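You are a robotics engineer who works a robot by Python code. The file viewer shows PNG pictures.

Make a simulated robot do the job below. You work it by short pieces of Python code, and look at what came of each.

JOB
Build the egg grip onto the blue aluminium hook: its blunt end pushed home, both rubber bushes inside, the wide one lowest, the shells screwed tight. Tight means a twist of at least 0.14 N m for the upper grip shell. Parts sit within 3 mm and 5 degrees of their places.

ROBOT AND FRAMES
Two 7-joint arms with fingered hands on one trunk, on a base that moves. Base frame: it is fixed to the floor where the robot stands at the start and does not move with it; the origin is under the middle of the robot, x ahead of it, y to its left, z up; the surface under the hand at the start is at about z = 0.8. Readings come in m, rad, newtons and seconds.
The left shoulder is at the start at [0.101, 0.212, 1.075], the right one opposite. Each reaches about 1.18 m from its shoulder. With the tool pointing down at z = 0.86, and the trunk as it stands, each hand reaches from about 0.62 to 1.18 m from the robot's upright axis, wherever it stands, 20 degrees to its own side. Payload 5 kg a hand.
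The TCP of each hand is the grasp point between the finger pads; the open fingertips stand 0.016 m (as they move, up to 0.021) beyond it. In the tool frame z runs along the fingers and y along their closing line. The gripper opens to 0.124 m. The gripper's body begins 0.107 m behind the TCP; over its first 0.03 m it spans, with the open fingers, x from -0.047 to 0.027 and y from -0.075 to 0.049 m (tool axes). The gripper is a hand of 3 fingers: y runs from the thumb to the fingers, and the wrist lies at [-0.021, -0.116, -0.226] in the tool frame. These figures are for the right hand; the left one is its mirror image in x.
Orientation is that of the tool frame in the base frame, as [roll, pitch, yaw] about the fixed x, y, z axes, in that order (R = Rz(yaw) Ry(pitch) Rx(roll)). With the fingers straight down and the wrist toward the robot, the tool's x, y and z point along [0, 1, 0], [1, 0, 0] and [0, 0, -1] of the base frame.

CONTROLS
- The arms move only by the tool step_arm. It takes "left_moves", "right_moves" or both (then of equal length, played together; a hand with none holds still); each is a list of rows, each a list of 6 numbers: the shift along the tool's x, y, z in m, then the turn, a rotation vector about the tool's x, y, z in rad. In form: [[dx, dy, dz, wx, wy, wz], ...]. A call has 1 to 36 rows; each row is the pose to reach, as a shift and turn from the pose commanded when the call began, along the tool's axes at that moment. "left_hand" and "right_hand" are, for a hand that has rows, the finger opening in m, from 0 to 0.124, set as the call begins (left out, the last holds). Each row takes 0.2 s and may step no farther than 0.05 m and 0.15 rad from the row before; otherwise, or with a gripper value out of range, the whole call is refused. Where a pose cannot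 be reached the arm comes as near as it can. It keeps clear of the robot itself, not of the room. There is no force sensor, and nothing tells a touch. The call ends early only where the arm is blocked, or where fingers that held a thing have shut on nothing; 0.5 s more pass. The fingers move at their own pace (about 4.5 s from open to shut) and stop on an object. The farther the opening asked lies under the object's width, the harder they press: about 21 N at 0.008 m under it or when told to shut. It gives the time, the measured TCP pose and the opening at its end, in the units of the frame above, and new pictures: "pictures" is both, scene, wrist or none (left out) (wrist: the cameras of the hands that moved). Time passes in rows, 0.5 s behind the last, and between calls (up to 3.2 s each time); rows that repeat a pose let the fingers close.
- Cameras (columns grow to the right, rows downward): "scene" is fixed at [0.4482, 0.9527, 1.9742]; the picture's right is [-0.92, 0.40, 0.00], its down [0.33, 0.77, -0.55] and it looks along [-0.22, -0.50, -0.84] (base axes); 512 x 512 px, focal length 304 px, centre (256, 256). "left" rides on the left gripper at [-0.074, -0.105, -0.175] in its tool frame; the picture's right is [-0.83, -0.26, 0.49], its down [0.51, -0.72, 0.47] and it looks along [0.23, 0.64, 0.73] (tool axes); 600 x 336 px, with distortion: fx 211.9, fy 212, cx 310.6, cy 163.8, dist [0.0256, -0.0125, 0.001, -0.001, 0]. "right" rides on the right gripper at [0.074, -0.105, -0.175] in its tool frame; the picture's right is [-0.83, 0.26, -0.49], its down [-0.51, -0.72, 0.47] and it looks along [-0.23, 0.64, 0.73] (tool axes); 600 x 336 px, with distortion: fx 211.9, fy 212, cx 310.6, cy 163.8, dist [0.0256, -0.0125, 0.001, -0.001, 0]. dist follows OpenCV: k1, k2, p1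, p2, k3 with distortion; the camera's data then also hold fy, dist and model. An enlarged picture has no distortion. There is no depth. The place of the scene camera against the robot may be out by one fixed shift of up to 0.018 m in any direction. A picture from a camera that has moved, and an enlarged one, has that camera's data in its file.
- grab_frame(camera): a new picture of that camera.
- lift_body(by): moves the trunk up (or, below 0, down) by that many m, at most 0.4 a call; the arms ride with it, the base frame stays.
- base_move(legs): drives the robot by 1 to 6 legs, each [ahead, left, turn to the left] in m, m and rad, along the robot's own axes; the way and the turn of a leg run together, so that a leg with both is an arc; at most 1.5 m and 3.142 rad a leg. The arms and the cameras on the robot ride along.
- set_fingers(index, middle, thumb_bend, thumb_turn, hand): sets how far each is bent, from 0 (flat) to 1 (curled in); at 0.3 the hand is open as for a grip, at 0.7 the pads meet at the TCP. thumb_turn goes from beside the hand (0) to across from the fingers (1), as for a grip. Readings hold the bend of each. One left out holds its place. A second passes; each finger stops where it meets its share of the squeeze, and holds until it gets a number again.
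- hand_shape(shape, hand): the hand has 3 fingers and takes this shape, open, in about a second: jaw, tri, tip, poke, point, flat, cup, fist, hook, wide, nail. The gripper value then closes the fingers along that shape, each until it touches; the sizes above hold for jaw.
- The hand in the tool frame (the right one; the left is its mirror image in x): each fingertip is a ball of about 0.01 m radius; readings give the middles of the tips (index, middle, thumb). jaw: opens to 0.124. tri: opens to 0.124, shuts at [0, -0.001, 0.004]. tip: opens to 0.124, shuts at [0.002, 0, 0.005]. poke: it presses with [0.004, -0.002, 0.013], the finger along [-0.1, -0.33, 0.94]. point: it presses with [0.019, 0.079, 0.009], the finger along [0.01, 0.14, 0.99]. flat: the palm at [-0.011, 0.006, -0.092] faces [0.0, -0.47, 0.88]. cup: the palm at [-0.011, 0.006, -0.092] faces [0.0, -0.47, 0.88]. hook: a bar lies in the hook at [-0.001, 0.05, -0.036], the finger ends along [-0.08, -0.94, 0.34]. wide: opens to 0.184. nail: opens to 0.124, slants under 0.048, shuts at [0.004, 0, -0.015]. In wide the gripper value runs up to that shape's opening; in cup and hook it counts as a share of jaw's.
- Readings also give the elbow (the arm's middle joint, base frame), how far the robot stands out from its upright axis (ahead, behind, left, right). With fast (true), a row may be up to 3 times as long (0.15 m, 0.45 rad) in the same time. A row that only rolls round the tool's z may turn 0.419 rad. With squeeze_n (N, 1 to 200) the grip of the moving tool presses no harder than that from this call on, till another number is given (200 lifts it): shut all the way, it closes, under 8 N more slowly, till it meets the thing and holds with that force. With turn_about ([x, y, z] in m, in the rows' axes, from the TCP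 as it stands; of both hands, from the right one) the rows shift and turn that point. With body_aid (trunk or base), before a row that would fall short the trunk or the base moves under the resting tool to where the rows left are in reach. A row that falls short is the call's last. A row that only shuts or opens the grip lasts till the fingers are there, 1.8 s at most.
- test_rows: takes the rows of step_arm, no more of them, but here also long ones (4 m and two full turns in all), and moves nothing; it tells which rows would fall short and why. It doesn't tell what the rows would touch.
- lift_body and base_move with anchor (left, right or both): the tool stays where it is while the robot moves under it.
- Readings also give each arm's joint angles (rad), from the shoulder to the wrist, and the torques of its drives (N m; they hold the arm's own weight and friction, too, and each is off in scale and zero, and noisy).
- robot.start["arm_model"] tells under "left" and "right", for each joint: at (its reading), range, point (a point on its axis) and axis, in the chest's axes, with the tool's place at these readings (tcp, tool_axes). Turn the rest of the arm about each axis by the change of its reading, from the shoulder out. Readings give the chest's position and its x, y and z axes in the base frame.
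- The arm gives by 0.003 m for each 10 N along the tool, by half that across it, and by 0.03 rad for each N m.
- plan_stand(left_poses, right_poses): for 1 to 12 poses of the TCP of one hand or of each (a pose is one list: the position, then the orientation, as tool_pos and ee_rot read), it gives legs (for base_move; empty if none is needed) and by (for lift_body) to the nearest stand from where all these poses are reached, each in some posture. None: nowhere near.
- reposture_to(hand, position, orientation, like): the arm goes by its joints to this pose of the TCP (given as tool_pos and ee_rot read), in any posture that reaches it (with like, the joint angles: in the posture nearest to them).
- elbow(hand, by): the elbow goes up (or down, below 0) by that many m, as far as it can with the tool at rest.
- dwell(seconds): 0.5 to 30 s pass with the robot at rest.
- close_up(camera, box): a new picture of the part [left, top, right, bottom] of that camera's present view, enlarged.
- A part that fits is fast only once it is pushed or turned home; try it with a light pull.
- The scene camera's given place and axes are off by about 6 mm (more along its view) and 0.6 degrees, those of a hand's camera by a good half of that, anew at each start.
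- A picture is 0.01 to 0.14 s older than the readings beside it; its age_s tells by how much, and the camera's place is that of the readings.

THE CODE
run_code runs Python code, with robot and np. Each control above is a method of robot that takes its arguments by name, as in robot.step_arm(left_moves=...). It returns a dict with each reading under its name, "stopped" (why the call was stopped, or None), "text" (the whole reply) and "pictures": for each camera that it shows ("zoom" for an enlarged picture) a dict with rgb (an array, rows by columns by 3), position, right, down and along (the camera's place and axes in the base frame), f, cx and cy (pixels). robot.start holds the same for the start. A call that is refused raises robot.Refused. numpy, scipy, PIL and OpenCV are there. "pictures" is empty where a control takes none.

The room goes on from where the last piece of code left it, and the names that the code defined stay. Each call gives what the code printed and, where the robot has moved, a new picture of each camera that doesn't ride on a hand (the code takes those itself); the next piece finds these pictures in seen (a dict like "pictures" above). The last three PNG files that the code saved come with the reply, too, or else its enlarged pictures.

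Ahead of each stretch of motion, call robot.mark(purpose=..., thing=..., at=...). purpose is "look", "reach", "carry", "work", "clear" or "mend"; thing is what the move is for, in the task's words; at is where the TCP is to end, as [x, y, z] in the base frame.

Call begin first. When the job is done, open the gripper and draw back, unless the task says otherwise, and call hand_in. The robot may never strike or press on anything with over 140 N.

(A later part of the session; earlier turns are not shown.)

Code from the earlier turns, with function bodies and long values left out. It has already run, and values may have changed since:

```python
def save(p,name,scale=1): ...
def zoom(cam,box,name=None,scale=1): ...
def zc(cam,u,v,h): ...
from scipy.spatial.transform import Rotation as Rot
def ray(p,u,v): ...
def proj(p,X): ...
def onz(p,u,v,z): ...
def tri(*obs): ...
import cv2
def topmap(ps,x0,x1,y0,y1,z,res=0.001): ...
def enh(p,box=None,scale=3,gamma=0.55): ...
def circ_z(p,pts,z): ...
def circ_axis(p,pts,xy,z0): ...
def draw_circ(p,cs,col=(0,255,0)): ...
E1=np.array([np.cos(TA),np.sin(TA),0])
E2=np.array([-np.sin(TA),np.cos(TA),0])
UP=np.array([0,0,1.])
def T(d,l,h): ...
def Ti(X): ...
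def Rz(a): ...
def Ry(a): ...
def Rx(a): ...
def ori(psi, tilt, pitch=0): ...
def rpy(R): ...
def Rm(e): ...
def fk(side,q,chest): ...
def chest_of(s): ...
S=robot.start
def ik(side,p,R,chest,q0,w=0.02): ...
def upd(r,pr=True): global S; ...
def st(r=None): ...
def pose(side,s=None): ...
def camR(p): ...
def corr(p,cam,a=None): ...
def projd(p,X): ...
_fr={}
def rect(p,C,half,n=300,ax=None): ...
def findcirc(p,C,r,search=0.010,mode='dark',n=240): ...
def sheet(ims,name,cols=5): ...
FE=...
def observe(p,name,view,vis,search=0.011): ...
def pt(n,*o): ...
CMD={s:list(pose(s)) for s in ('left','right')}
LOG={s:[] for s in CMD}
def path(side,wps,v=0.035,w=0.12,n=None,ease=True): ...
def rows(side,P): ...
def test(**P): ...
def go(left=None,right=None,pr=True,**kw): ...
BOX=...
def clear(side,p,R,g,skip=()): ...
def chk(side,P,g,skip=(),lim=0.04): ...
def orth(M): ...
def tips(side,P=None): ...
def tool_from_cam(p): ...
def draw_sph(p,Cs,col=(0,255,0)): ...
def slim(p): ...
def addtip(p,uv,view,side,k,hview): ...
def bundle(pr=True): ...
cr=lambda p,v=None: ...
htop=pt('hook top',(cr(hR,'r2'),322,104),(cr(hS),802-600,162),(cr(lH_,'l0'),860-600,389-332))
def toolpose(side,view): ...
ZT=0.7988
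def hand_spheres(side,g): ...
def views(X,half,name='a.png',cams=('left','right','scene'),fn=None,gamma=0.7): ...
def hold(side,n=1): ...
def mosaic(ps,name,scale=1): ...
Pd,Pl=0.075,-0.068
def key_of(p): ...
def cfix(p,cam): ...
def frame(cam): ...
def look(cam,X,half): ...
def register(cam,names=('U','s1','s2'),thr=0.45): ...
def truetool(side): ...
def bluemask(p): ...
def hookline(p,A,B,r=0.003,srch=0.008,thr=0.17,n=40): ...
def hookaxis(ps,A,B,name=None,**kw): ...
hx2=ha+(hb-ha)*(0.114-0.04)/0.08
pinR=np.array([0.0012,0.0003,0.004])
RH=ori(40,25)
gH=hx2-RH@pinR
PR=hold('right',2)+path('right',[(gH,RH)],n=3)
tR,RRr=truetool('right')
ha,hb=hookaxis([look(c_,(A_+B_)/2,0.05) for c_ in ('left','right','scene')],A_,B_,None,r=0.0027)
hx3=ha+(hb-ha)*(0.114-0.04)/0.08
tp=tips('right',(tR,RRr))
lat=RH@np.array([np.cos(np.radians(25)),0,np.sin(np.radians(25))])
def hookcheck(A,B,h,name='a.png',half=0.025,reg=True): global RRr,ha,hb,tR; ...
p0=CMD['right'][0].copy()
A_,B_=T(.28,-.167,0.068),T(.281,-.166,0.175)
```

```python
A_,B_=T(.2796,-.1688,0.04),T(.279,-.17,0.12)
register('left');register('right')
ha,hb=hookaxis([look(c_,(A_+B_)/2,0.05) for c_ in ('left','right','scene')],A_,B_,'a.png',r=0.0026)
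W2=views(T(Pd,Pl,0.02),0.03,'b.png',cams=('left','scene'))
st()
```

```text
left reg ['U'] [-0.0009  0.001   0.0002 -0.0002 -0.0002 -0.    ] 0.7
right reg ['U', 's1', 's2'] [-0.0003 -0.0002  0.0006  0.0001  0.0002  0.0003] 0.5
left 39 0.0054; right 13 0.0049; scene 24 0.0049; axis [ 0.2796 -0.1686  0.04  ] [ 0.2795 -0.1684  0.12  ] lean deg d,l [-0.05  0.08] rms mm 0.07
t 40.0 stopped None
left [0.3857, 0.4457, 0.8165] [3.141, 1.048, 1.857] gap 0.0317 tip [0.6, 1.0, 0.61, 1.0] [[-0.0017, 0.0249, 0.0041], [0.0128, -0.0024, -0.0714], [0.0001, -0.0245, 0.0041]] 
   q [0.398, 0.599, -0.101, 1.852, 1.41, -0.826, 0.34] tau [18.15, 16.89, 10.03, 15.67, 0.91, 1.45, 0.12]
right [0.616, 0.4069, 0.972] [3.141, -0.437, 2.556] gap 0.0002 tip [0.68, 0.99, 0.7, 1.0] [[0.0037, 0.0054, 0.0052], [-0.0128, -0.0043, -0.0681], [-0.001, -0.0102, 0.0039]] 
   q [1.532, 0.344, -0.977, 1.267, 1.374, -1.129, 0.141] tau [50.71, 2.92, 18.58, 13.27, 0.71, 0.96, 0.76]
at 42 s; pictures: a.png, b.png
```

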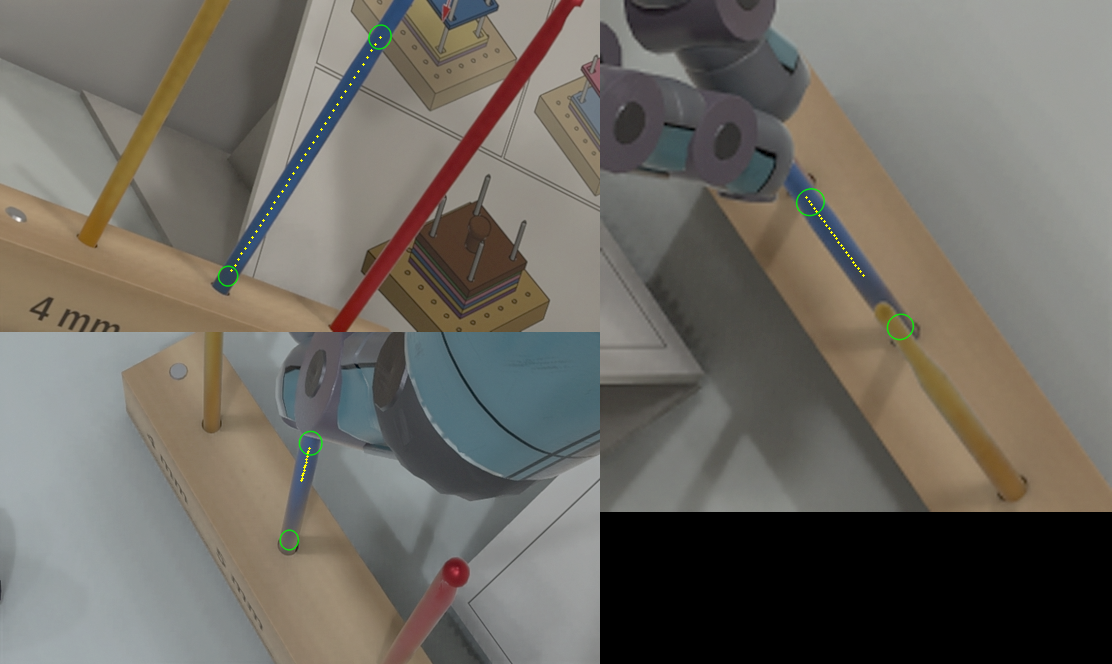

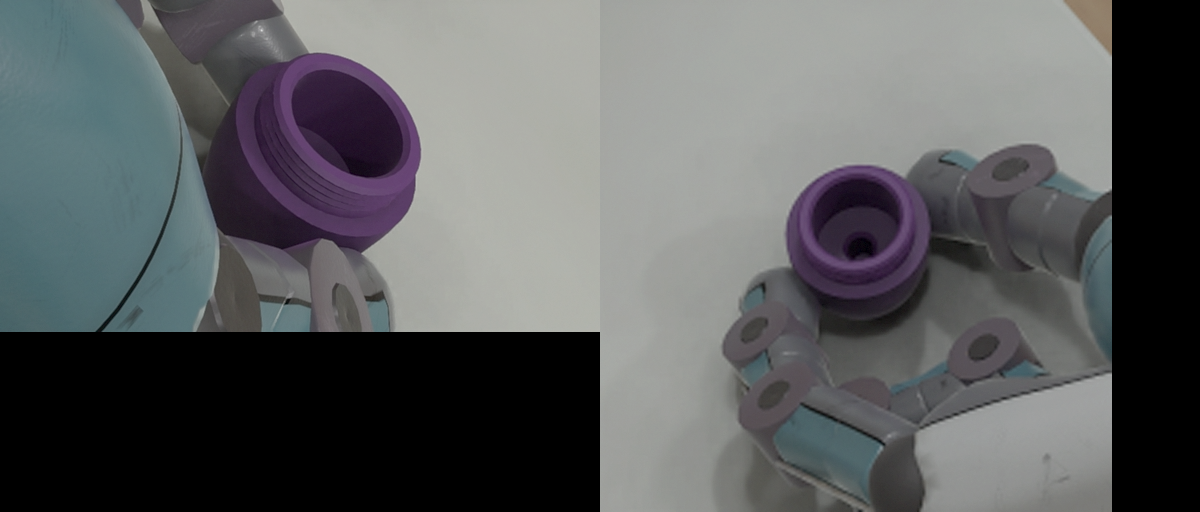

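```python
CMD['right'][0]+=np.array([0,0.0002,-0.0006])
pinR=np.array([0.0014,0.0,0.0044]);RH=ori(24,24)
hx=T(.2795,-.1685,0.110);gH=hx-RH@pinR
PR=hold('right',2)+path('right',[(gH+UP*0.04,ori(30,24)),(gH,RH)],n=6);chk('right',PR,0.02)
robot.mark(purpose='mend',thing='blue aluminium hook',at=[float(x) for x in gH])
go(right=PR,right_hand=0.018,squeeze_n=9)
W_=hookcheck(A_,B_,0.110)
```

```text
clearance {'gold': (27, 0), 'red': (5, 7), 'blue': (5, 5)}
right at [ 0.2798 -0.1695  0.1119] err mm [-1.4  1.4 -1.6] mrad [ 1. -4. -0.] gap 0.0167 [0.0022, 0.0187, 0.0048] [-0.0001, -0.02, 0.0036] 
  q [1.443, 0.398, -1.035, 1.405, 1.086, -0.998, 0.532] tau [48.9, 4.09, 19.47, 13.26, 0.1, 1.24, 0.8] elbow [-0.1  -0.62  0.25]
left reg ['U'] [ 0.0001  0.0014  0.0002 -0.0003  0.      0.    ] 0.8
right reg ['U', 's1', 's2'] [ 0.001  -0.0005  0.0003  0.0002  0.0001 -0.0002] 0.6
true-cmd [-0.001   0.0004  0.0002]
left 39 0.0055; right 10 0.0052; scene 22 0.005; axis [ 0.2795 -0.1683  0.04  ] [ 0.2796 -0.1684  0.12  ] lean deg d,l [ 0.08 -0.04] rms mm 0.02
hook in tool [0.0006 0.0006 0.0042]
at 45 s; pictures: scene, a.png
```

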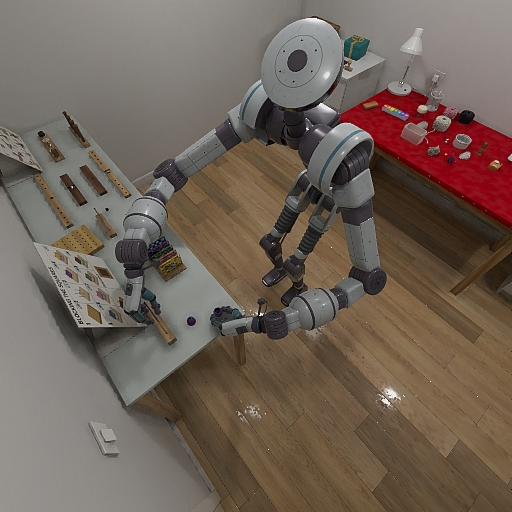

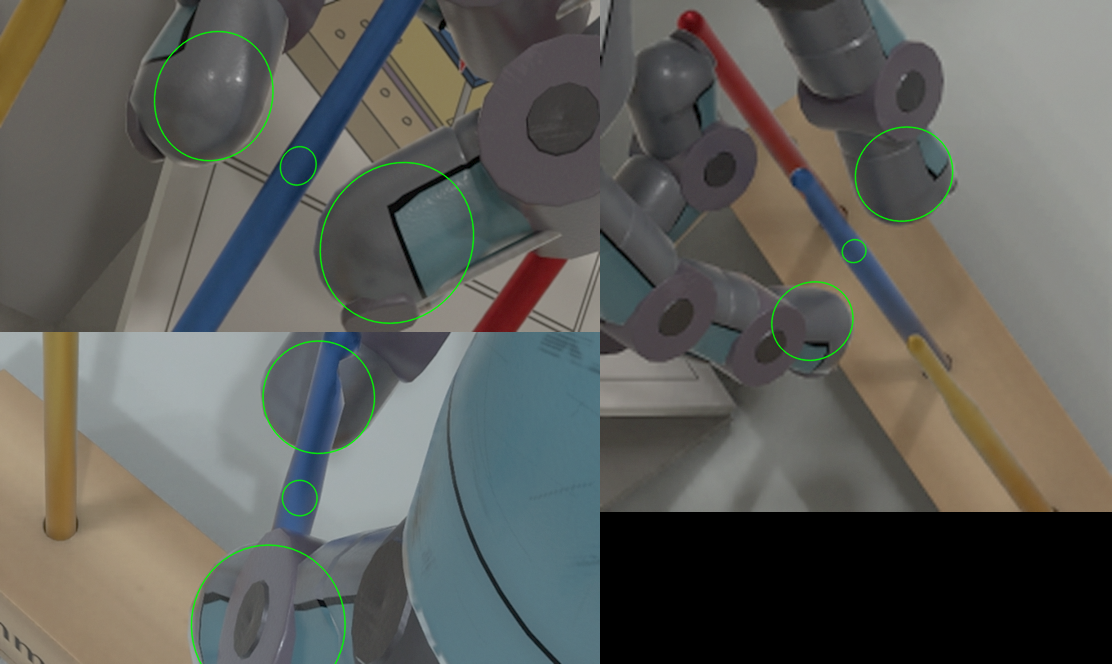

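```python
lat=RH@np.array([np.cos(np.radians(24)),0,np.sin(np.radians(24))])
P1=path('right',[(gH-lat*0.0006,RH)],n=1)
go(right=P1*6,right_hand=0.0,squeeze_n=6)
a1=[enh(look(c_,hx,0.018),None,1,0.7) for c_ in ('left','right')]
upd(robot.dwell(seconds=1.0),False);print(S['right_fingertips'],S['right_finger_gap'],S['right_bend'])
a2=[enh(look(c_,hx,0.018),None,1,0.7) for c_ in ('left','right')]
mosaic([draw_sph(p_,[(hx,0.0026)]) for p_ in a1+a2],'a.png')
```

```text
right at [ 0.2797 -0.1705  0.1135] err mm [-1.6  1.   0. ] mrad [-1. -5. -0.] gap 0.0001 [0.0028, 0.0087, 0.0046] [0.0, -0.0127, 0.0028] 
  q [1.445, 0.398, -1.035, 1.403, 1.086, -0.998, 0.529] tau [47.99, 3.99, 19.35, 13.37, 0.17, 1.23, 0.84] elbow [-0.1  -0.62  0.25]
[[0.003, 0.0089, 0.0056], [-0.0136, -0.0037, -0.0696], [0.0, -0.013, 0.0044]] 0.0001 [0.68, 1.0, 0.69, 1.0]
at 48 s; pictures: scene, a.png
```

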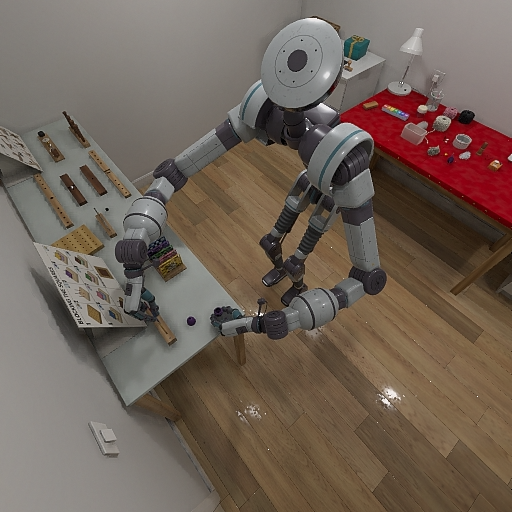

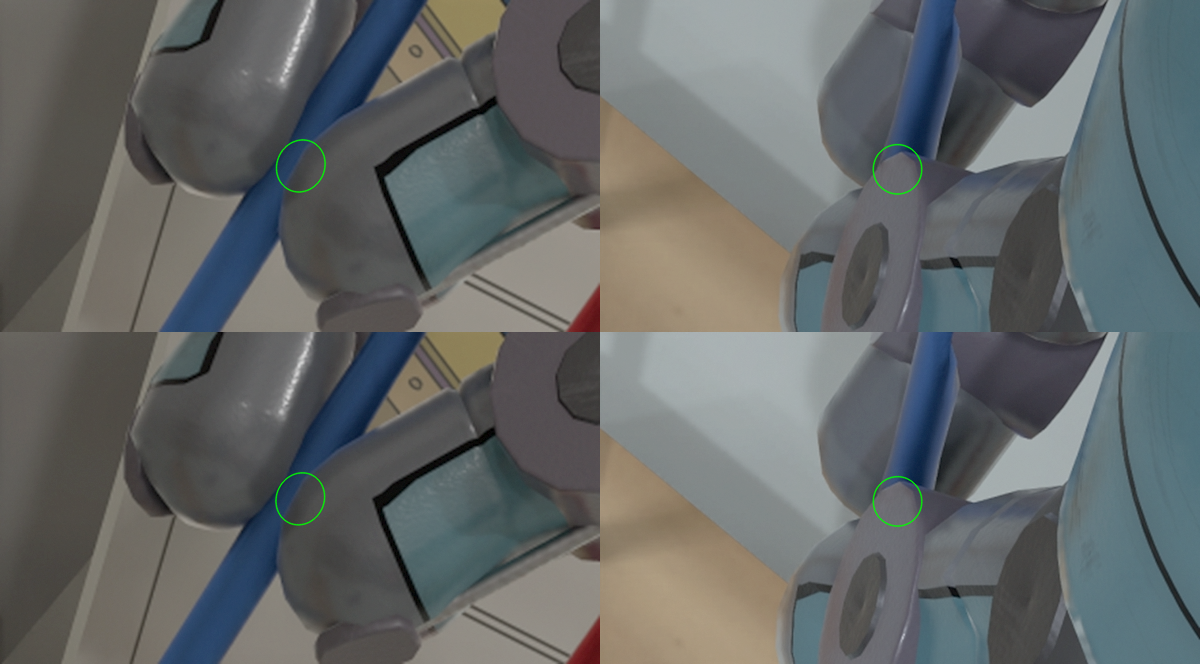

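```python
p0=CMD['right'][0].copy()
robot.mark(purpose='carry',thing='blue aluminium hook',at=[float(x) for x in T(Pd,Pl,0.118)])
go(right=path('right',[(p0+UP*0.018,None)],v=0.005))
a1=[enh(look(c_,hx+UP*0.018,0.018),None,1,0.7) for c_ in ('left','right')]
a2=[enh(look(c_,hx+UP*0.04,0.05),None,1,0.7) for c_ in ('left','right')]
mosaic([draw_sph(p_,[(hx+UP*0.018,0.0026),(htop+UP*0.018,0.0026)]) for p_ in a1+a2],'a.png')
```

```text
right at [ 0.2801 -0.1717  0.1305] err mm [-0.9 -0.1 -1. ] mrad [-1. -5. -0.] gap 0.0001 [0.003, 0.0089, 0.0056] [0.0, -0.013, 0.0044] 
  q [1.47, 0.405, -1.042, 1.417, 1.1, -1.014, 0.545] tau [48.52, 3.9, 20.01, 12.55, 0.21, 1.26, 0.8] elbow [-0.1  -0.62  0.26]
at 49 s; pictures: scene, a.png
```

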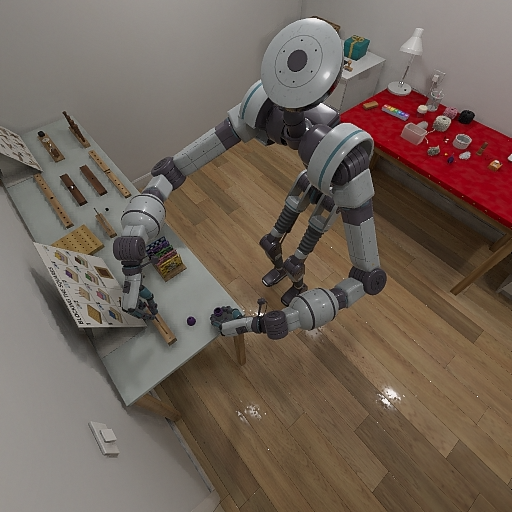

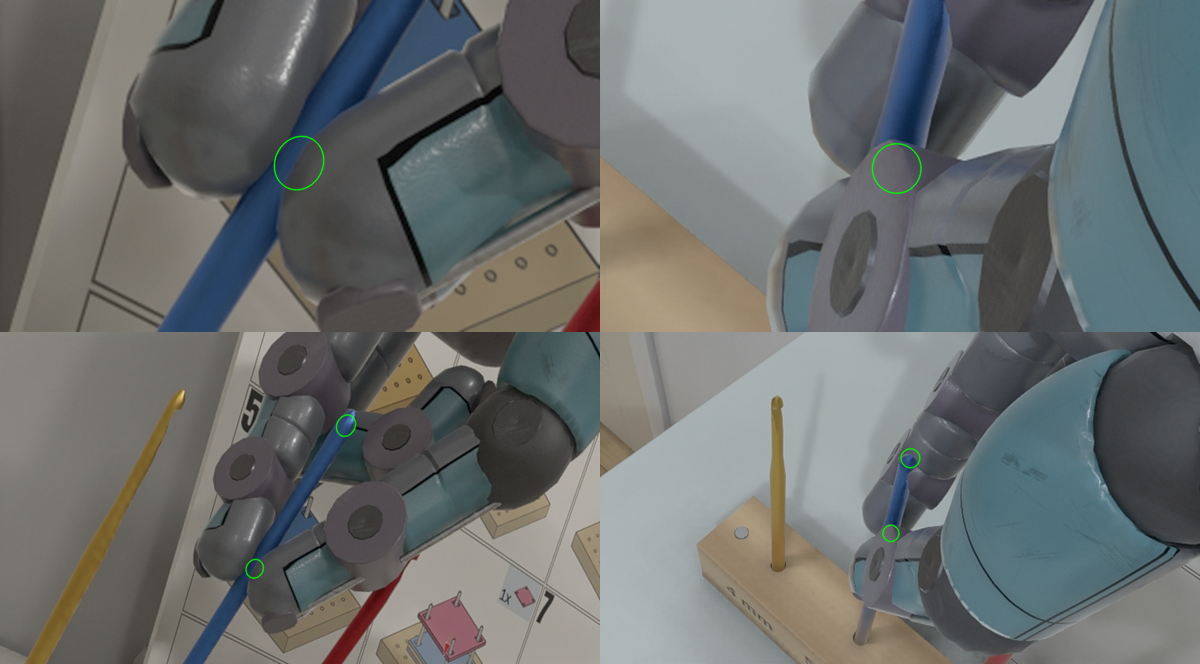

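```python
def locate(C,r,mode,cams=('left','right','scene'),search=0.005,thr=0.5,name=None):
    ob=[];vis=[]
    for c_ in cams:
        p=look(c_,C,r+0.012)
        if p is None: continue
        X,rr,sc,v=findcirc(p,C,r,search,mode);cv2.putText(v,'%s %.2f'%(c_,sc),(2,14),0,0.5,(255,255,0),1);vis.append(v)
        if sc>thr: ob.append((p,*proj(p,X)))
        print('  ',c_,Ti(X),round(rr,4),round(sc,2))
    if name: sheet(vis,name)
    if len(ob)<2: return None
    X,e=tri(*ob);print('located',Ti(X),np.round(e,4));return X
Lb=locate(T(Pd,Pl,0.034),0.0111,'dark',('left','scene'))
RH2=ori(15,24);p0=CMD['right'][0].copy();Lbt=Ti(Lb)
tgt=T(Lbt[0],Lbt[1],0.110+0.050)-RH2@pinR
PR=path('right',[(p0+UP*0.028,None),(p0+UP*0.052-E1*0.02,None),(tgt+UP*0.018+E1*0.03-E2*0.035,RH2),(tgt,RH2)],v=0.016);chk('right',PR,0.003,skip=('blue',));print(len(PR))
go(right=PR)
BOX.pop('blue')
A_,B_=T(Lbt[0],Lbt[1],0.062),T(Lbt[0],Lbt[1],0.17)
W_=hookcheck(A_,B_,0.16,'a.png')
W2=views(T(Pd,Pl,0.05),0.035,'b.png')
```

```text
left [ 0.0767 -0.0705  0.034 ] 0.0111 0.93
   scene [ 0.0736 -0.0692  0.034 ] 0.0111 0.88
located [ 0.0742 -0.0678  0.0372] [0.0001 0.0001]
clearance {'gold': (32, 0), 'red': (13, 0)}
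20
right at [ 0.0736 -0.0701  0.1639] err mm [-1.5  0.2  0.4] mrad [-4. -2.  1.] gap 0.0001 [0.0028, 0.0082, 0.0064] [0.0012, -0.0124, 0.0045] 
  q [1.372, 0.384, -1.127, 1.983, 0.66, -1.312, 1.239] tau [38.61, 0.39, 18.77, 12.85, -0.96, 1.07, 0.92] elbow [-0.12 -0.62  0.22]
left reg ['U', 's1'] [ 0.0002  0.0011  0.0004 -0.0003  0.0001  0.    ] 0.5
right no marks
true-cmd [-0.0027  0.0006  0.0009]
left 36 0.0053; right 11 0.0048; scene 5 0.0051; axis [ 0.068  -0.0673  0.062 ] [ 0.0736 -0.0656  0.17  ] lean deg d,l [2.97 0.93] rms mm 0.72
hook in tool [0.0014 0.0014 0.0054]
at 53 s; pictures: scene, a.png, b.png
```

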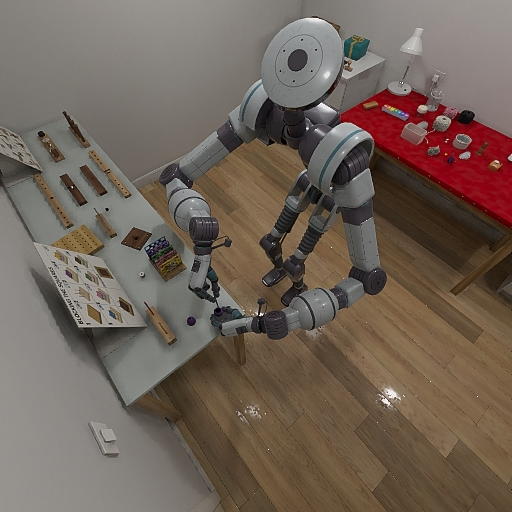

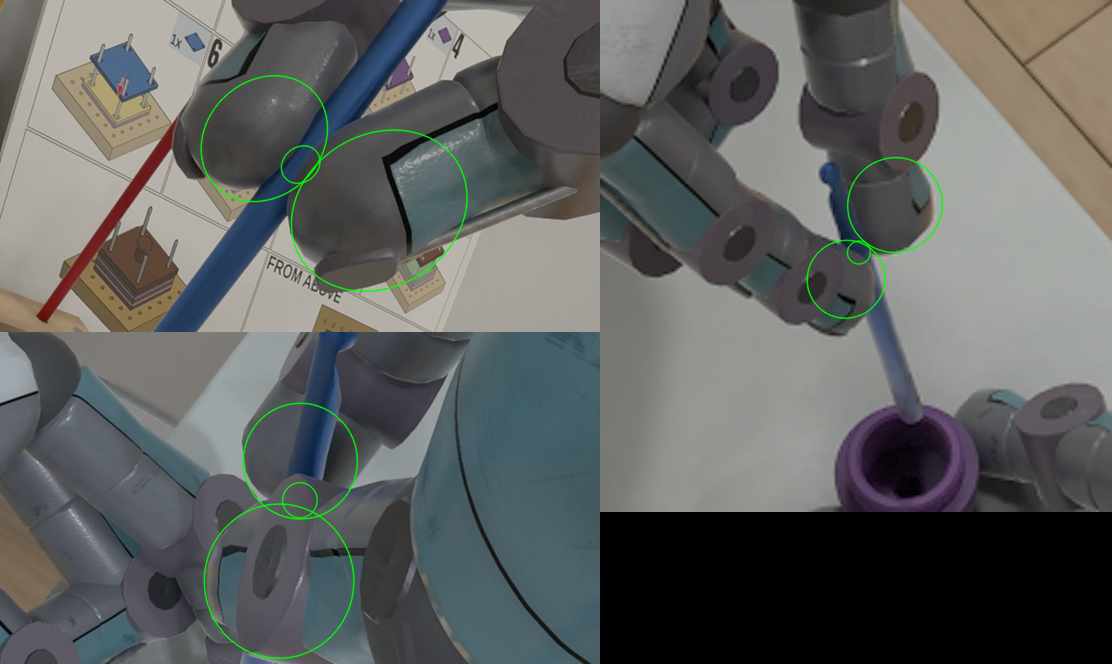

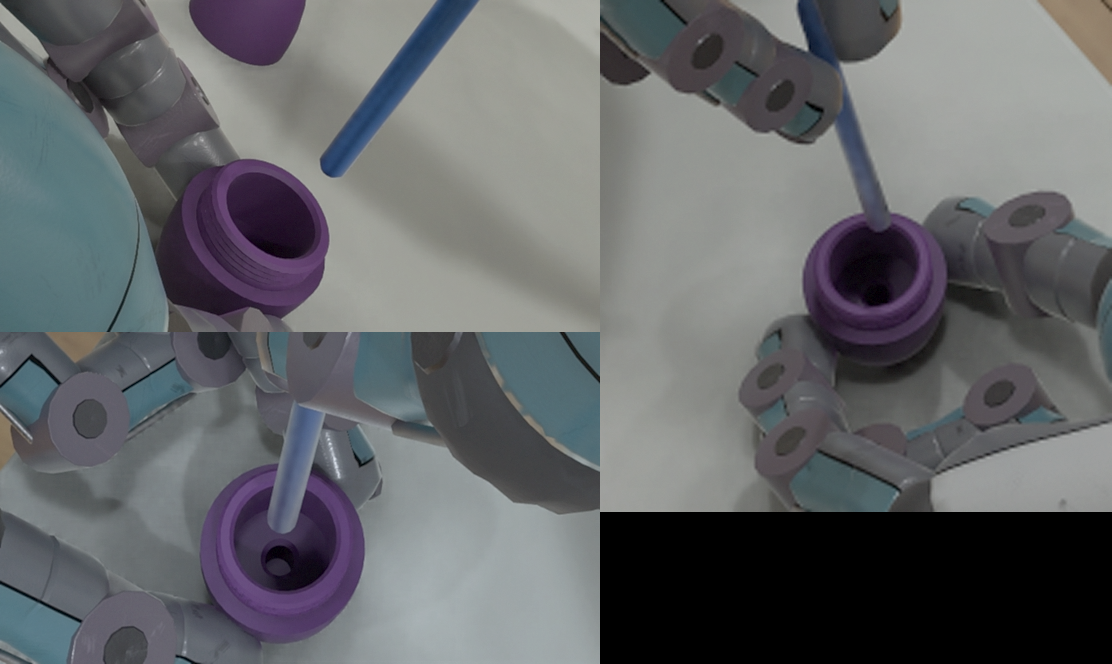

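```python
Lb3=locate(T(.0742,-.0685,0.035),0.0111,'dark',name='b.png')
FE['LP']=[onz(*( (lambda p:(p,*proj(p,findcirc(p,Lb,0.0111,0.004)[0])))(look('scene',Lb,0.022)) ),ZT+0.0348),0.0111,'dark'];print(Ti(FE['LP'][0]))
register('left',('LP',));register('right',('LP',))
for s_ in ('left','right'): print(s_,'true-cmd',truetool(s_)[0]-CMD[s_][0])
def bluemask(p):
    f=cv2.GaussianBlur(np.asarray(p['rgb']).astype(np.float32),(0,0),1.0)
    m=(f[...,2]-f[...,0])/(f[...,2]+8)
    m[f[...,0]>f[...,1]+3]=0
    return np.minimum(m,(f[...,2]-f[...,1])/(f[...,2]+8)*1.6)
A_,B_=T(.068,-.068,0.058),T(.074,-.067,0.17)
ha,hb=hookaxis([look(c_,X,0.035) for c_ in ('left','right','scene') for X in (A_+UP*0.025,B_-UP*0.025)],A_,B_,None,r=0.0026)
W2={c_:enh(look(c_,T(.072,-.068,0.038),0.02),None,1,0.6) for c_ in ('left','right','scene')}
LPt=Ti(FE['LP'][0])
mosaic([draw_circ(p_,[(*FE['LP'][0],0.0111),(*(FE['LP'][0]-UP*0.018),0.0033),(*(FE['LP'][0]-UP*0.0072),0.018),(*(ha+(hb-ha)*(-0.003/0.112)),0.0025)]) for p_ in W2.values()],'a.png')
```

```text
left [ 0.0738 -0.0691  0.035 ] 0.0111 0.94
   right [ 0.0718 -0.0679  0.035 ] 0.0111 0.82
   scene [ 0.073  -0.0689  0.035 ] 0.0111 0.85
located [ 0.0725 -0.0682  0.0359] [0.0004 0.001  0.0007]
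[ 0.073  -0.0689  0.0348]
left reg ['LP'] [ 0.0001  0.0018 -0.0003 -0.0003  0.      0.    ] 1.2
right reg ['LP'] [ 0.0014 -0.0003  0.0002  0.0001  0.0003 -0.0001] 0.8
left true-cmd [-0.0014 -0.0004  0.0004]
right true-cmd [-0.0014 -0.0002  0.0012]
left 23 0.0057; left 22 0.0057; right 18 0.0053; right 18 0.0053; scene 14 0.0048; scene 14 0.0048; axis [ 0.0686 -0.0688  0.058 ] [ 0.0735 -0.0663  0.17  ] lean deg d,l [2.47 1.25] rms mm 0.17
at 53 s; pictures: b.png, a.png
```

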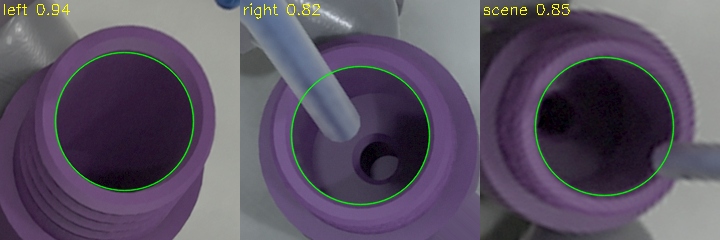

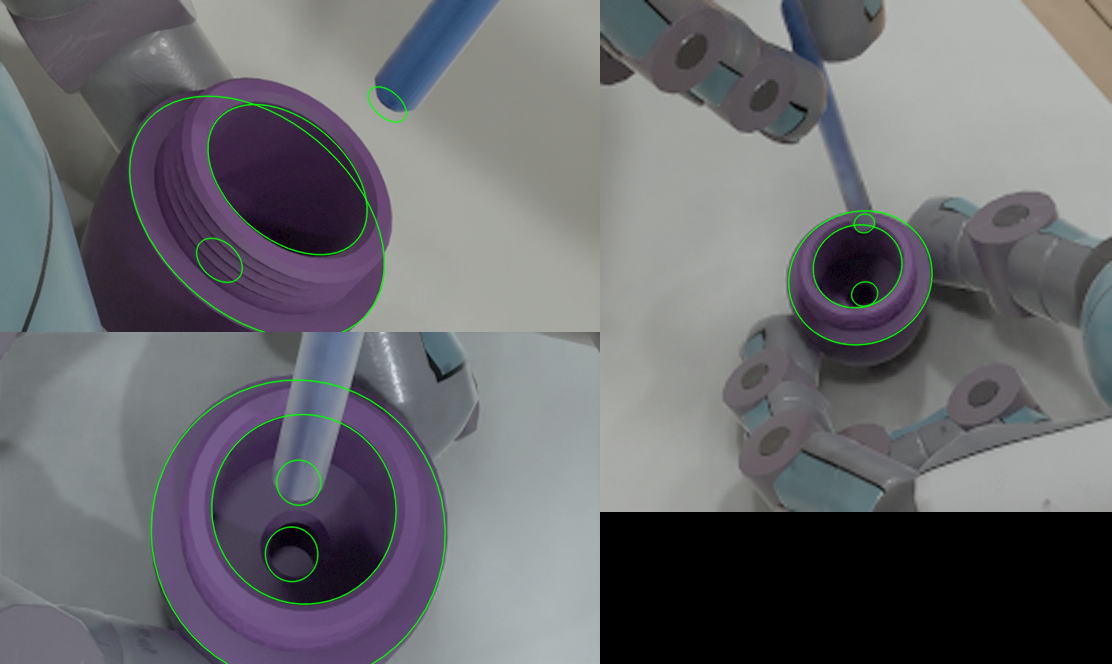

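```python
def unit(v): return np.asarray(v)/np.linalg.norm(v)
def align(u,u2):
    c=np.cross(unit(u),unit(u2));n=np.linalg.norm(c)
    return np.eye(3) if n<1e-9 else Rot.from_rotvec(c/n*np.arcsin(n)).as_matrix()
def rigid(side,X,X2,u=None,u2=None,yaw=0):
    Q=np.eye(3) if u is None else align(u,u2)
    if yaw: Q=Rot.from_rotvec(unit(UP if u2 is None else u2)*np.radians(yaw)).as_matrix()@Q
    p,R=CMD[side];return X2+Q@(p-X),Q@R
def lean(a,b): return unit(UP+np.tan(np.radians(a))*E1+np.tan(np.radians(b))*E2)
u=unit(hb-ha);tipH=ha-u*0.002
sock=T(0.073,-0.0692,0.017);uL=lean(0,0.7)
w1=rigid('right',tipH,sock+uL*0.022,u,uL);w2=rigid('right',tipH,sock+uL*0.005,u,uL)
PR=path('right',[w1,w2],v=0.008);chk('right',PR,0.003)
go(right=PR)
def hook_at_L(h0,h1,name='a.png',tiph=None):
    global ha,hb
    register('left',('LP',));register('right',('LP',))
    A_,B_=sock+uL*(h0-0.017),sock+uL*(h1-0.017)
    ha,hb=hookaxis([look(c_,X,0.035) for c_ in ('left','right','scene') for X in (A_+UP*0.025,B_-UP*0.025)],A_,B_,None,r=0.0026)
    u=unit(hb-ha);at=ha+u*(sock[2]-ha[2])/u[2];print('axis at socket - socket (d,l) mm',((Ti(at)-Ti(sock))*1000).round(2))
    W2={c_:enh(look(c_,sock+UP*0.012,0.02),[128,128,384,384] if c_=='scene' else None,2 if c_=='scene' else 1,0.55) for c_ in ('left','right','scene')}
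    mosaic([draw_circ(p_,[(*FE['LP'][0],0.0111)]) for p_ in W2.values()],name);return W2
W2=hook_at_L(0.036,0.135)
```

```text
clearance {}
right at [ 0.0735 -0.0709  0.1294] err mm [-1.6  0.8 -0.2] mrad [3. 0. 3.] gap 0.0001 [0.0028, 0.0082, 0.0064] [0.0012, -0.0124, 0.0045] 
  q [1.311, 0.401, -1.15, 1.983, 0.564, -1.237, 1.232] tau [38.57, 1.26, 19.77, 13.55, -0.91, 1.27, 0.7] elbow [-0.14 -0.62  0.2 ]
left reg ['LP'] [ 0.      0.0015 -0.0002 -0.0002  0.      0.    ] 0.8
right reg ['LP'] [ 0.     -0.0001  0.      0.      0.      0.    ] 0.0
left 28 0.0058; left 28 0.0058; right 11 0.0056; right 13 0.0057; scene 16 0.005; scene 17 0.005; axis [ 0.0737 -0.0684  0.036 ] [ 0.0732 -0.0666  0.135 ] lean deg d,l [-0.28  1.  ] rms mm 0.26
axis at socket - socket (d,l) mm [0.75 0.51 0.  ]
at 55 s; pictures: scene, a.png
```

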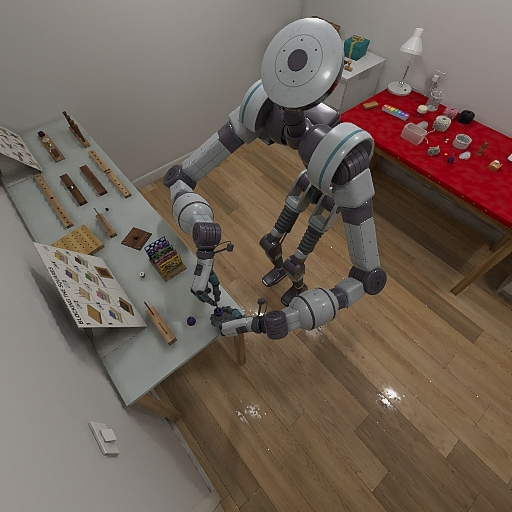

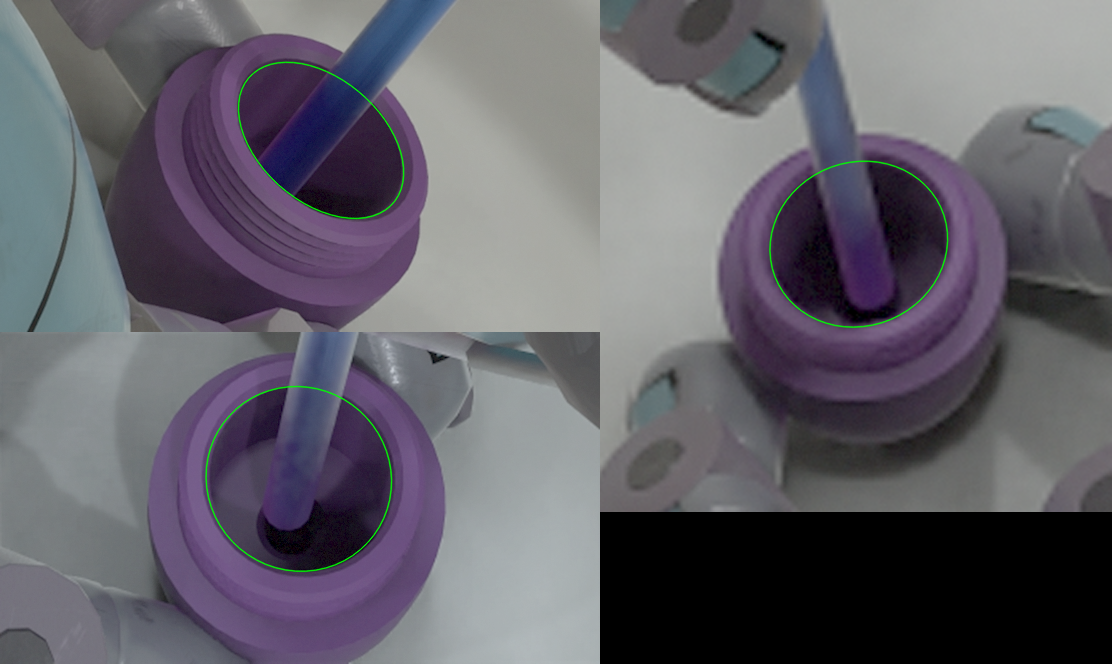

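```python
def hooktop(ha,hb,h0,cam='left',name=None,rng=0.012):
    u=unit(hb-ha);X=ha+u*(h0+ZT-ha[2])/u[2];p=look(cam,X,0.015);m=bluemask(p)
    side=unit(np.cross(X-p['position'],u));ts=np.arange(-rng,rng,0.0001);ss=np.arange(-0.004,0.004,0.0001)
    uv=(proj(p,X+ts[:,None,None]*u+ss[None,:,None]*side)-0.5).astype(np.float32)
    w=(cv2.remap(m,uv[...,0],uv[...,1],cv2.INTER_LINEAR)>0.17).sum(1);k=np.where(w>8)[0]
    top=X+u*ts[k.max()] if len(k) else X
    print('hook top',Ti(top),'' if len(k) else 'NOT FOUND')
    q=draw_sph(enh(p,None,1,0.7),[(top,0.0005)])
    if name: save(q,name)
    return top,q
t0,q0=hooktop(ha,hb,0.172)
p0=CMD['right'][0]-0.0004*E1-0.0004*E2
robot.mark(purpose='work',thing='blue aluminium hook',at=[float(x) for x in p0-uL*0.018])
go(right=path('right',[(p0-uL*0.003,None),(p0-uL*0.017,None)],v=0.0025,ease=False))
W2=hook_at_L(0.036,0.118)
t1,q1=hooktop(ha,hb,0.157);mosaic([q0,q1],'b.png')
```

```text
hook top [ 0.073  -0.066   0.1733] 
right at [ 0.073  -0.0711  0.1177] err mm [-1.7  1.2  5.1] mrad [ 8. -3.  1.] gap 0.0001 [0.0038, 0.0085, 0.0059] [0.0017, -0.0132, 0.0042] 
  q [1.304, 0.408, -1.166, 1.976, 0.55, -1.211, 1.239] tau [31.87, 4.13, 13.06, 10.77, -0.32, 0.03, 0.61] elbow [-0.14 -0.62  0.19]
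left reg ['LP'] [ 0.0003  0.0017 -0.0003 -0.0002  0.      0.    ] 1.1
right reg ['LP'] [ 0.0004  0.0005 -0.0002 -0.0001  0.0001 -0.    ] 0.2
left 34 0.0058; left 33 0.0058; right 10 0.0059; right 8 0.0054; scene 5 0.0048; scene 5 0.0048; axis [ 0.0697 -0.0706  0.036 ] [ 0.0716 -0.0671  0.118 ] lean deg d,l [1.29 2.42] rms mm 0.14
axis at socket - socket (d,l) mm [-3.7  -2.21  0.  ]
hook top [ 0.0727 -0.065   0.1685]
at 56 s; pictures: scene, a.png, b.png
```

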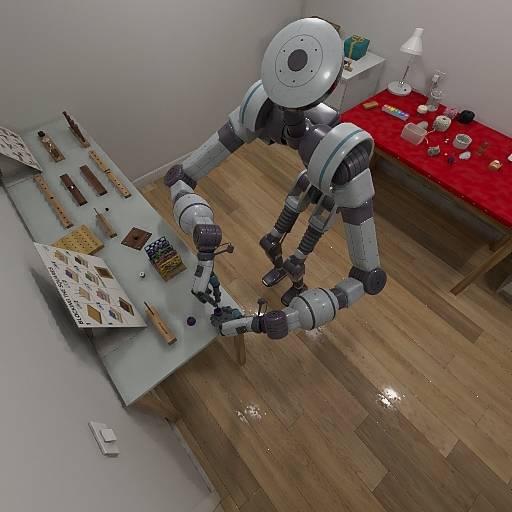

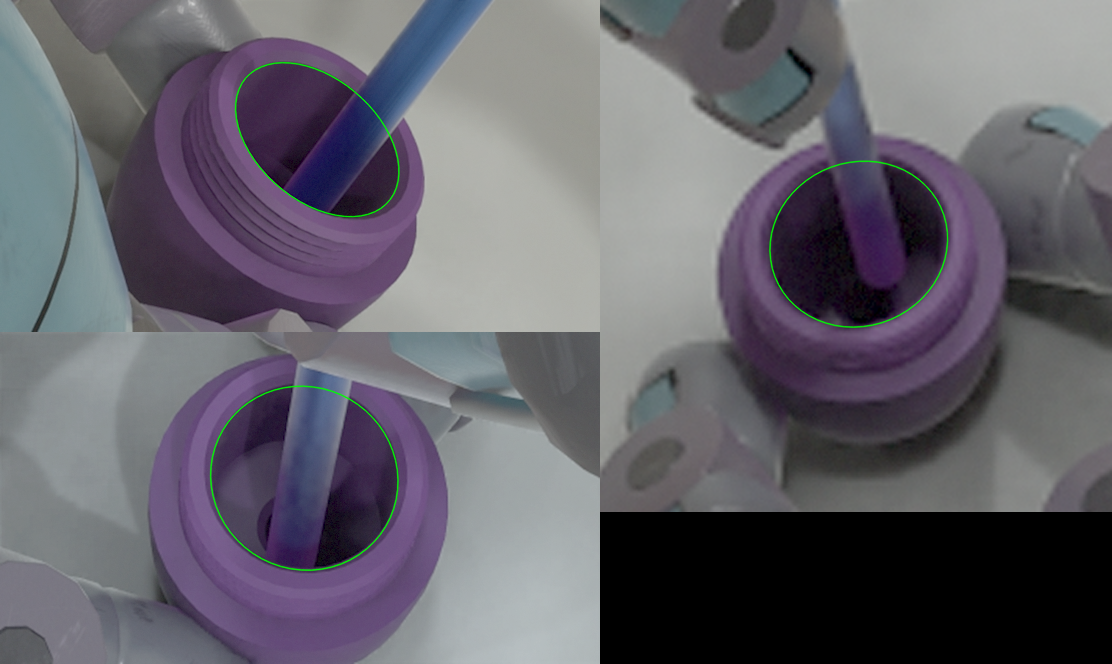

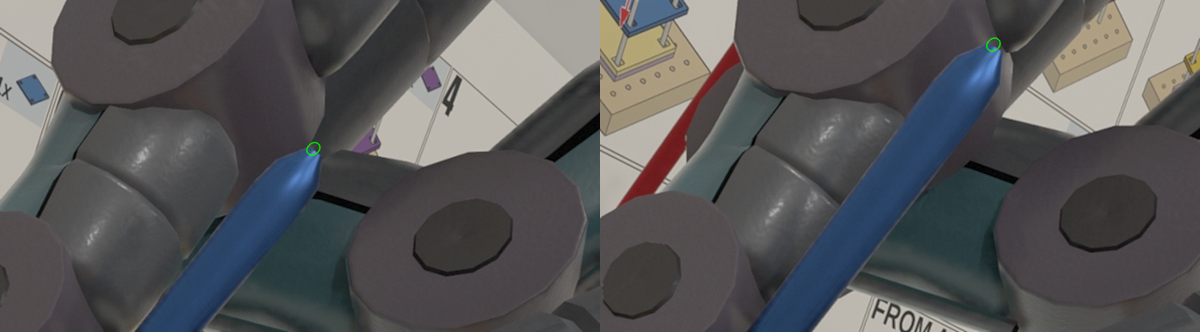

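```python
p0=CMD['right'][0].copy()
robot.mark(purpose='mend',thing='blue aluminium hook',at=[float(x) for x in p0+uL*0.010])
go(right=path('right',[(p0+uL*0.010,None)],v=0.003,ease=False))
W2=hook_at_L(0.036,0.118)
t1,q1=hooktop(ha,hb,0.171)
x=hb+UP*0.0
mosaic([q1]+[enh(look(c_,x,0.02),None,1,0.7) for c_ in ('left','right')]+[enh(look('right',sock,0.006),[150,83,450,249],2,0.35)],'b.png')
```

```text
right at [ 0.0744 -0.0721  0.122 ] err mm [-0.1  0.5 -0.6] mrad [3. 0. 2.] gap 0.0001 [0.0038, 0.0085, 0.0059] [0.0017, -0.0132, 0.0042] 
  q [1.309, 0.408, -1.159, 1.981, 0.559, -1.225, 1.237] tau [38.44, 1.55, 20.0, 12.83, -0.71, 0.99, 0.85] elbow [-0.14 -0.62  0.2 ]
left reg ['LP'] [ 0.0001  0.0034 -0.0005 -0.0005  0.      0.    ] 4.3
right reg ['LP'] [-0.0004  0.0007 -0.0003 -0.0002 -0.0001  0.    ] 0.3
left 35 0.0058; left 35 0.0058; right 12 0.0057; right 10 0.0057; scene 9 0.0048; scene 9 0.0048; axis [ 0.071  -0.0704  0.036 ] [ 0.0737 -0.0718  0.118 ] lean deg d,l [ 1.85 -1.01] rms mm 0.34
axis at socket - socket (d,l) mm [-2.6  -0.85  0.  ]
hook top [ 0.0754 -0.0728  0.1713]
at 58 s; pictures: scene, a.png, b.png
```

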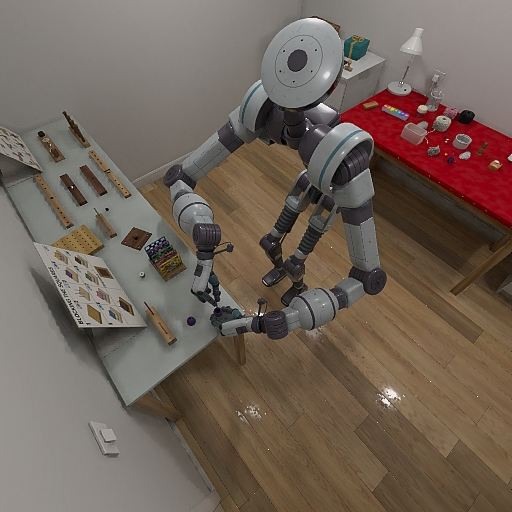

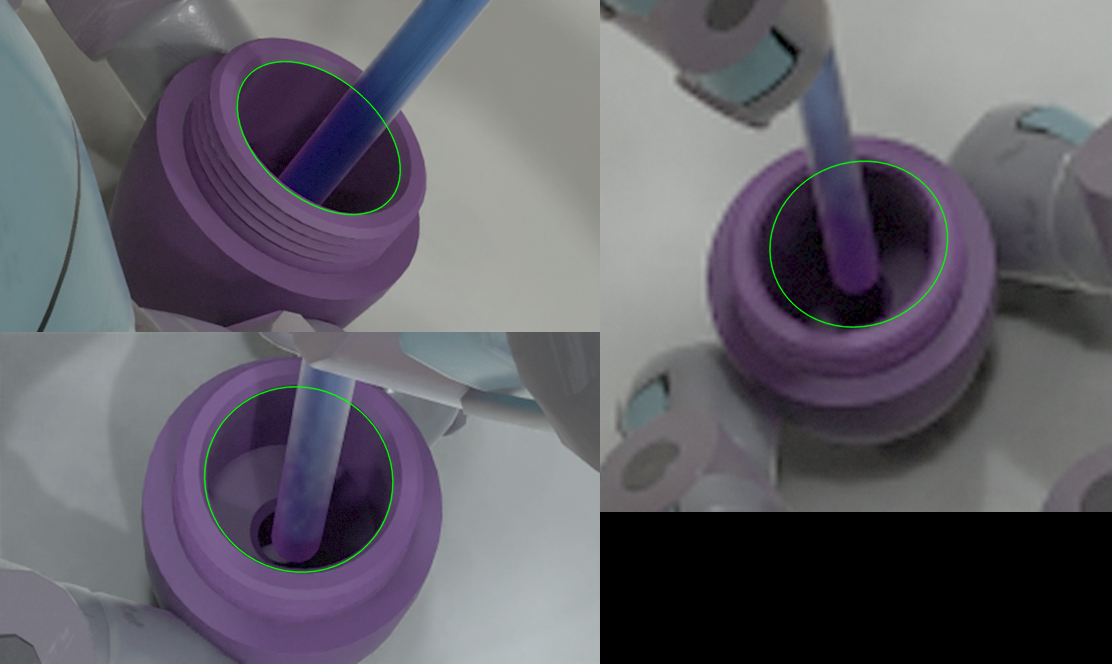

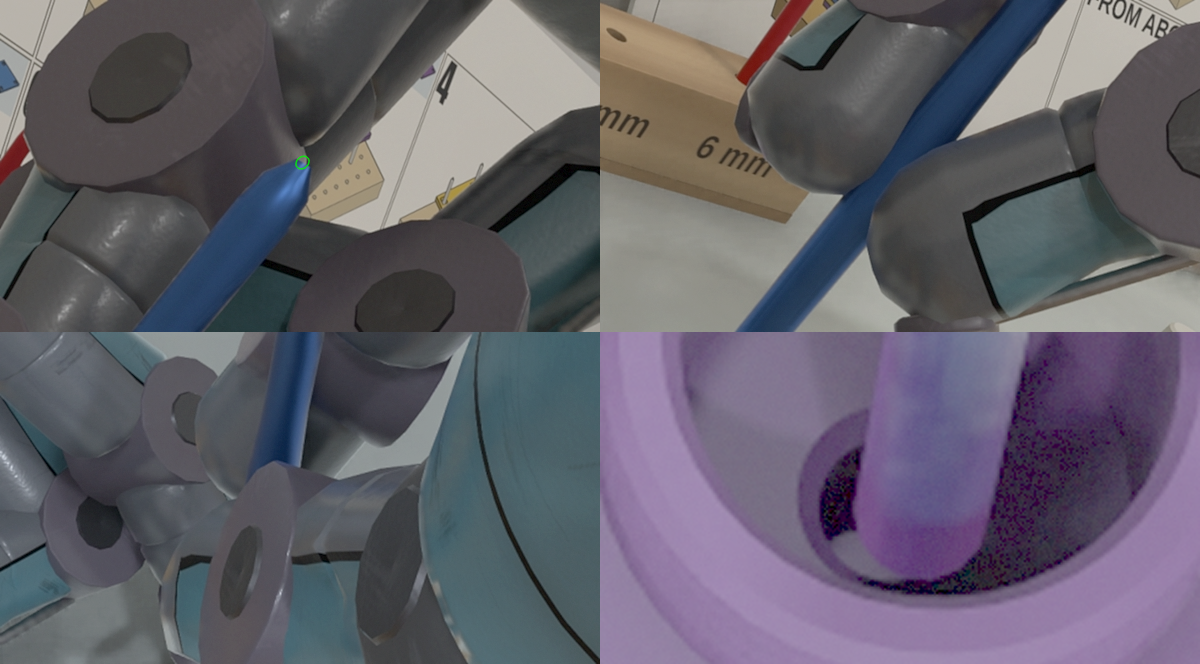

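```python
def updLP(h=0.0348):
    p=look('scene',FE['LP'][0],0.022);X,rr,sc,v=findcirc(p,FE['LP'][0],0.0111,0.004,n=360)
    X=onz(p,*proj(p,X),ZT+h);print('LP',Ti(X),'moved mm',((Ti(X)-Ti(FE['LP'][0]))*1000).round(2),round(sc,2));FE['LP'][0]=X;return X
_fr.clear()
updLP()
sock=FE['LP'][0]-uL*0.0178
W2=hook_at_L(0.036,0.118)
for s_ in ('left','right'): print(s_,'true-cmd',truetool(s_)[0]-CMD[s_][0],'reading-cmd',pose(s_)[0]-CMD[s_][0],Rot.from_matrix(pose(s_)[1]@CMD[s_][1].T).as_rotvec())
print(S['robot x, y, heading'],S['chest position'],S['chest axes']);st()
print(np.array(LOG['right'])*1000)
```

```text
LP [ 0.0747 -0.0695  0.0348] moved mm [ 1.7  -0.56  0.  ] 0.72
left reg ['LP'] [-0.      0.0021 -0.0003 -0.0003 -0.      0.    ] 1.7
right reg ['LP'] [ 0.0008 -0.0001  0.      0.      0.0002 -0.0001] 0.2
left 35 0.0058; left 34 0.0058; right 11 0.0057; right 10 0.0057; scene 9 0.0048; scene 9 0.0048; axis [ 0.0733 -0.0716  0.036 ] [ 0.0718 -0.0684  0.118 ] lean deg d,l [-1.01  2.26] rms mm 0.1
axis at socket - socket (d,l) mm [-1.07 -2.69  0.  ]
left true-cmd [-0.0016 -0.0005  0.0001] reading-cmd [-0.0012 -0.0011 -0.0001] [-0.0007 -0.0005 -0.0013]
right true-cmd [-0.     -0.0007 -0.001 ] reading-cmd [-0.0001  0.0005 -0.0006] [0.0027 0.0002 0.0018]
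[-0.1681, 0.0846, 0.289] [-0.1265, 0.0981, 1.2803] [[0.8722, 0.2643, -0.4116], [-0.29, 0.957, 0.0], [0.3939, 0.1194, 0.9114]]
t 57.5 stopped None
left [0.385, 0.4452, 0.8159] [3.141, 1.048, 1.857] gap 0.0308 tip [0.59, 1.0, 0.61, 1.0] [[-0.0005, 0.0257, 0.0046], [0.0128, -0.0024, -0.0714], [-0.0012, -0.0223, 0.0031]] 
   q [0.398, 0.599, -0.101, 1.854, 1.41, -0.826, 0.34] tau [17.87, 18.69, 9.86, 12.94, 0.99, 1.37, 0.18]
right [0.3894, 0.4401, 0.9208] [3.092, -0.419, 2.143] gap 0.0001 tip [0.66, 1.0, 0.69, 1.0] [[0.0038, 0.0085, 0.0059], [-0.0131, -0.0029, -0.0714], [0.0017, -0.0132, 0.0042]] 
   q [1.309, 0.408, -1.159, 1.981, 0.559, -1.225, 1.237] tau [38.44, 1.55, 20.0, 12.83, -0.71, 0.99, 0.85]
[[ 1.2396  2.6663 -0.1372 -2.6372 -0.0613 -3.351 ]
 [-1.5189 -2.0505  1.1388 -1.4046 -1.7342 -5.024 ]
 [-0.3191  0.0443  0.1956 -2.6372 -0.0586 -5.351 ]
 [-2.4191 -1.3557  0.0956 -4.8123 -0.4789 -4.0454]
 [-0.8191 -0.0557  0.7956 -2.6372 -0.0586 -5.351 ]
 [ 0.9204 -0.5188  1.0161 -0.9234  4.8546 -0.0681]
 [ 1.0204 -0.9188  0.8161 -0.9234  4.8546 -0.0681]
 [-1.83    0.2498 -1.5181 -0.0798  0.8531  1.3433]
 [-0.8009 -0.3599 -0.8181  0.8165  0.26   -1.158 ]
 [-0.6009 -0.3599 -1.9181  0.8165  0.26   -1.158 ]
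 [-1.4396  1.4122 -1.5502  0.7061 -3.7166 -0.1129]
 [-1.6293  0.9685  0.0498 -0.8129 -5.0176 -0.1096]
 [-0.9293 -0.1315 -0.9502 -0.8129 -5.0176 -0.1096]
 [-1.4523  0.2416  0.4498 -3.5902 -1.5655  0.665 ]
 [-1.557   0.7856 -0.1997  2.6772  0.2481  2.7755]
 [-1.7461  1.1818  5.0991  8.1658 -2.7336  1.3308]
 [-0.1114  0.4647 -0.6002  2.6774  0.2468  1.7755]]
at 58 s; pictures: a.png
```

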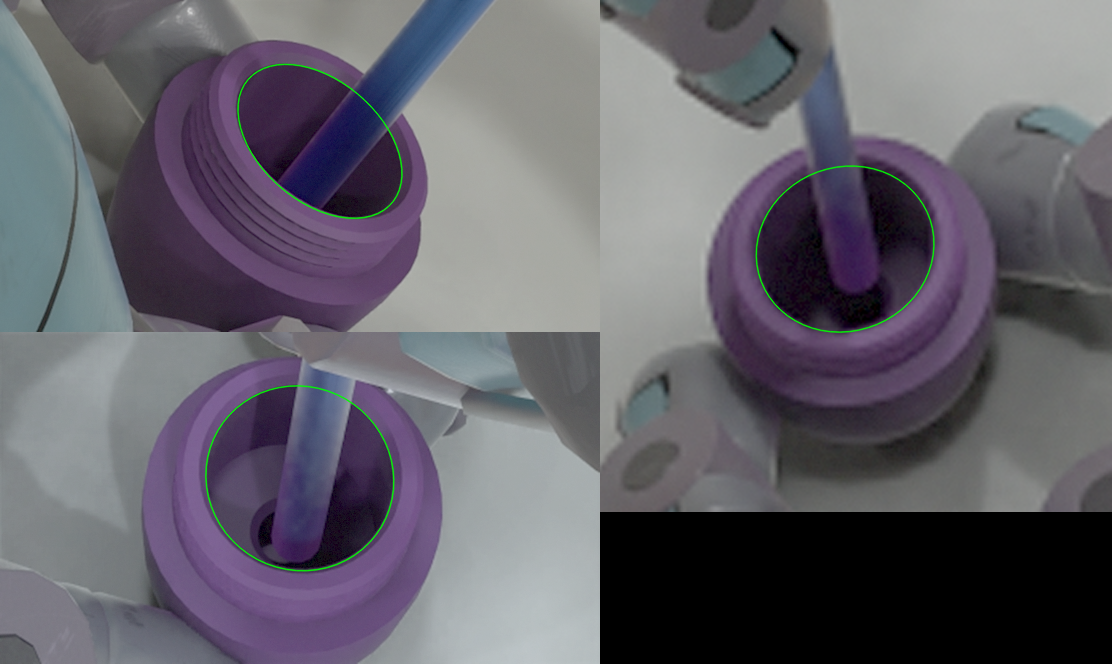

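```python
Xh=T(.0735,-.069,.168)
HV={c_:enh(look(c_,Xh,0.012),[176,176,336,336] if c_=='scene' else None,3.2 if c_=='scene' else 1,0.6) for c_ in ('left','right','scene')}
mosaic(list(HV.values()),'a.png')
TV={c_:enh(look(c_,sock,0.008),[196,196,316,316] if c_=='scene' else [170,36,430,296],4.3 if c_=='scene' else 2,0.4) for c_ in ('right','scene')}
mosaic(list(TV.values()),'b.png')
```

```text
at 58 s; pictures: a.png, b.png
```

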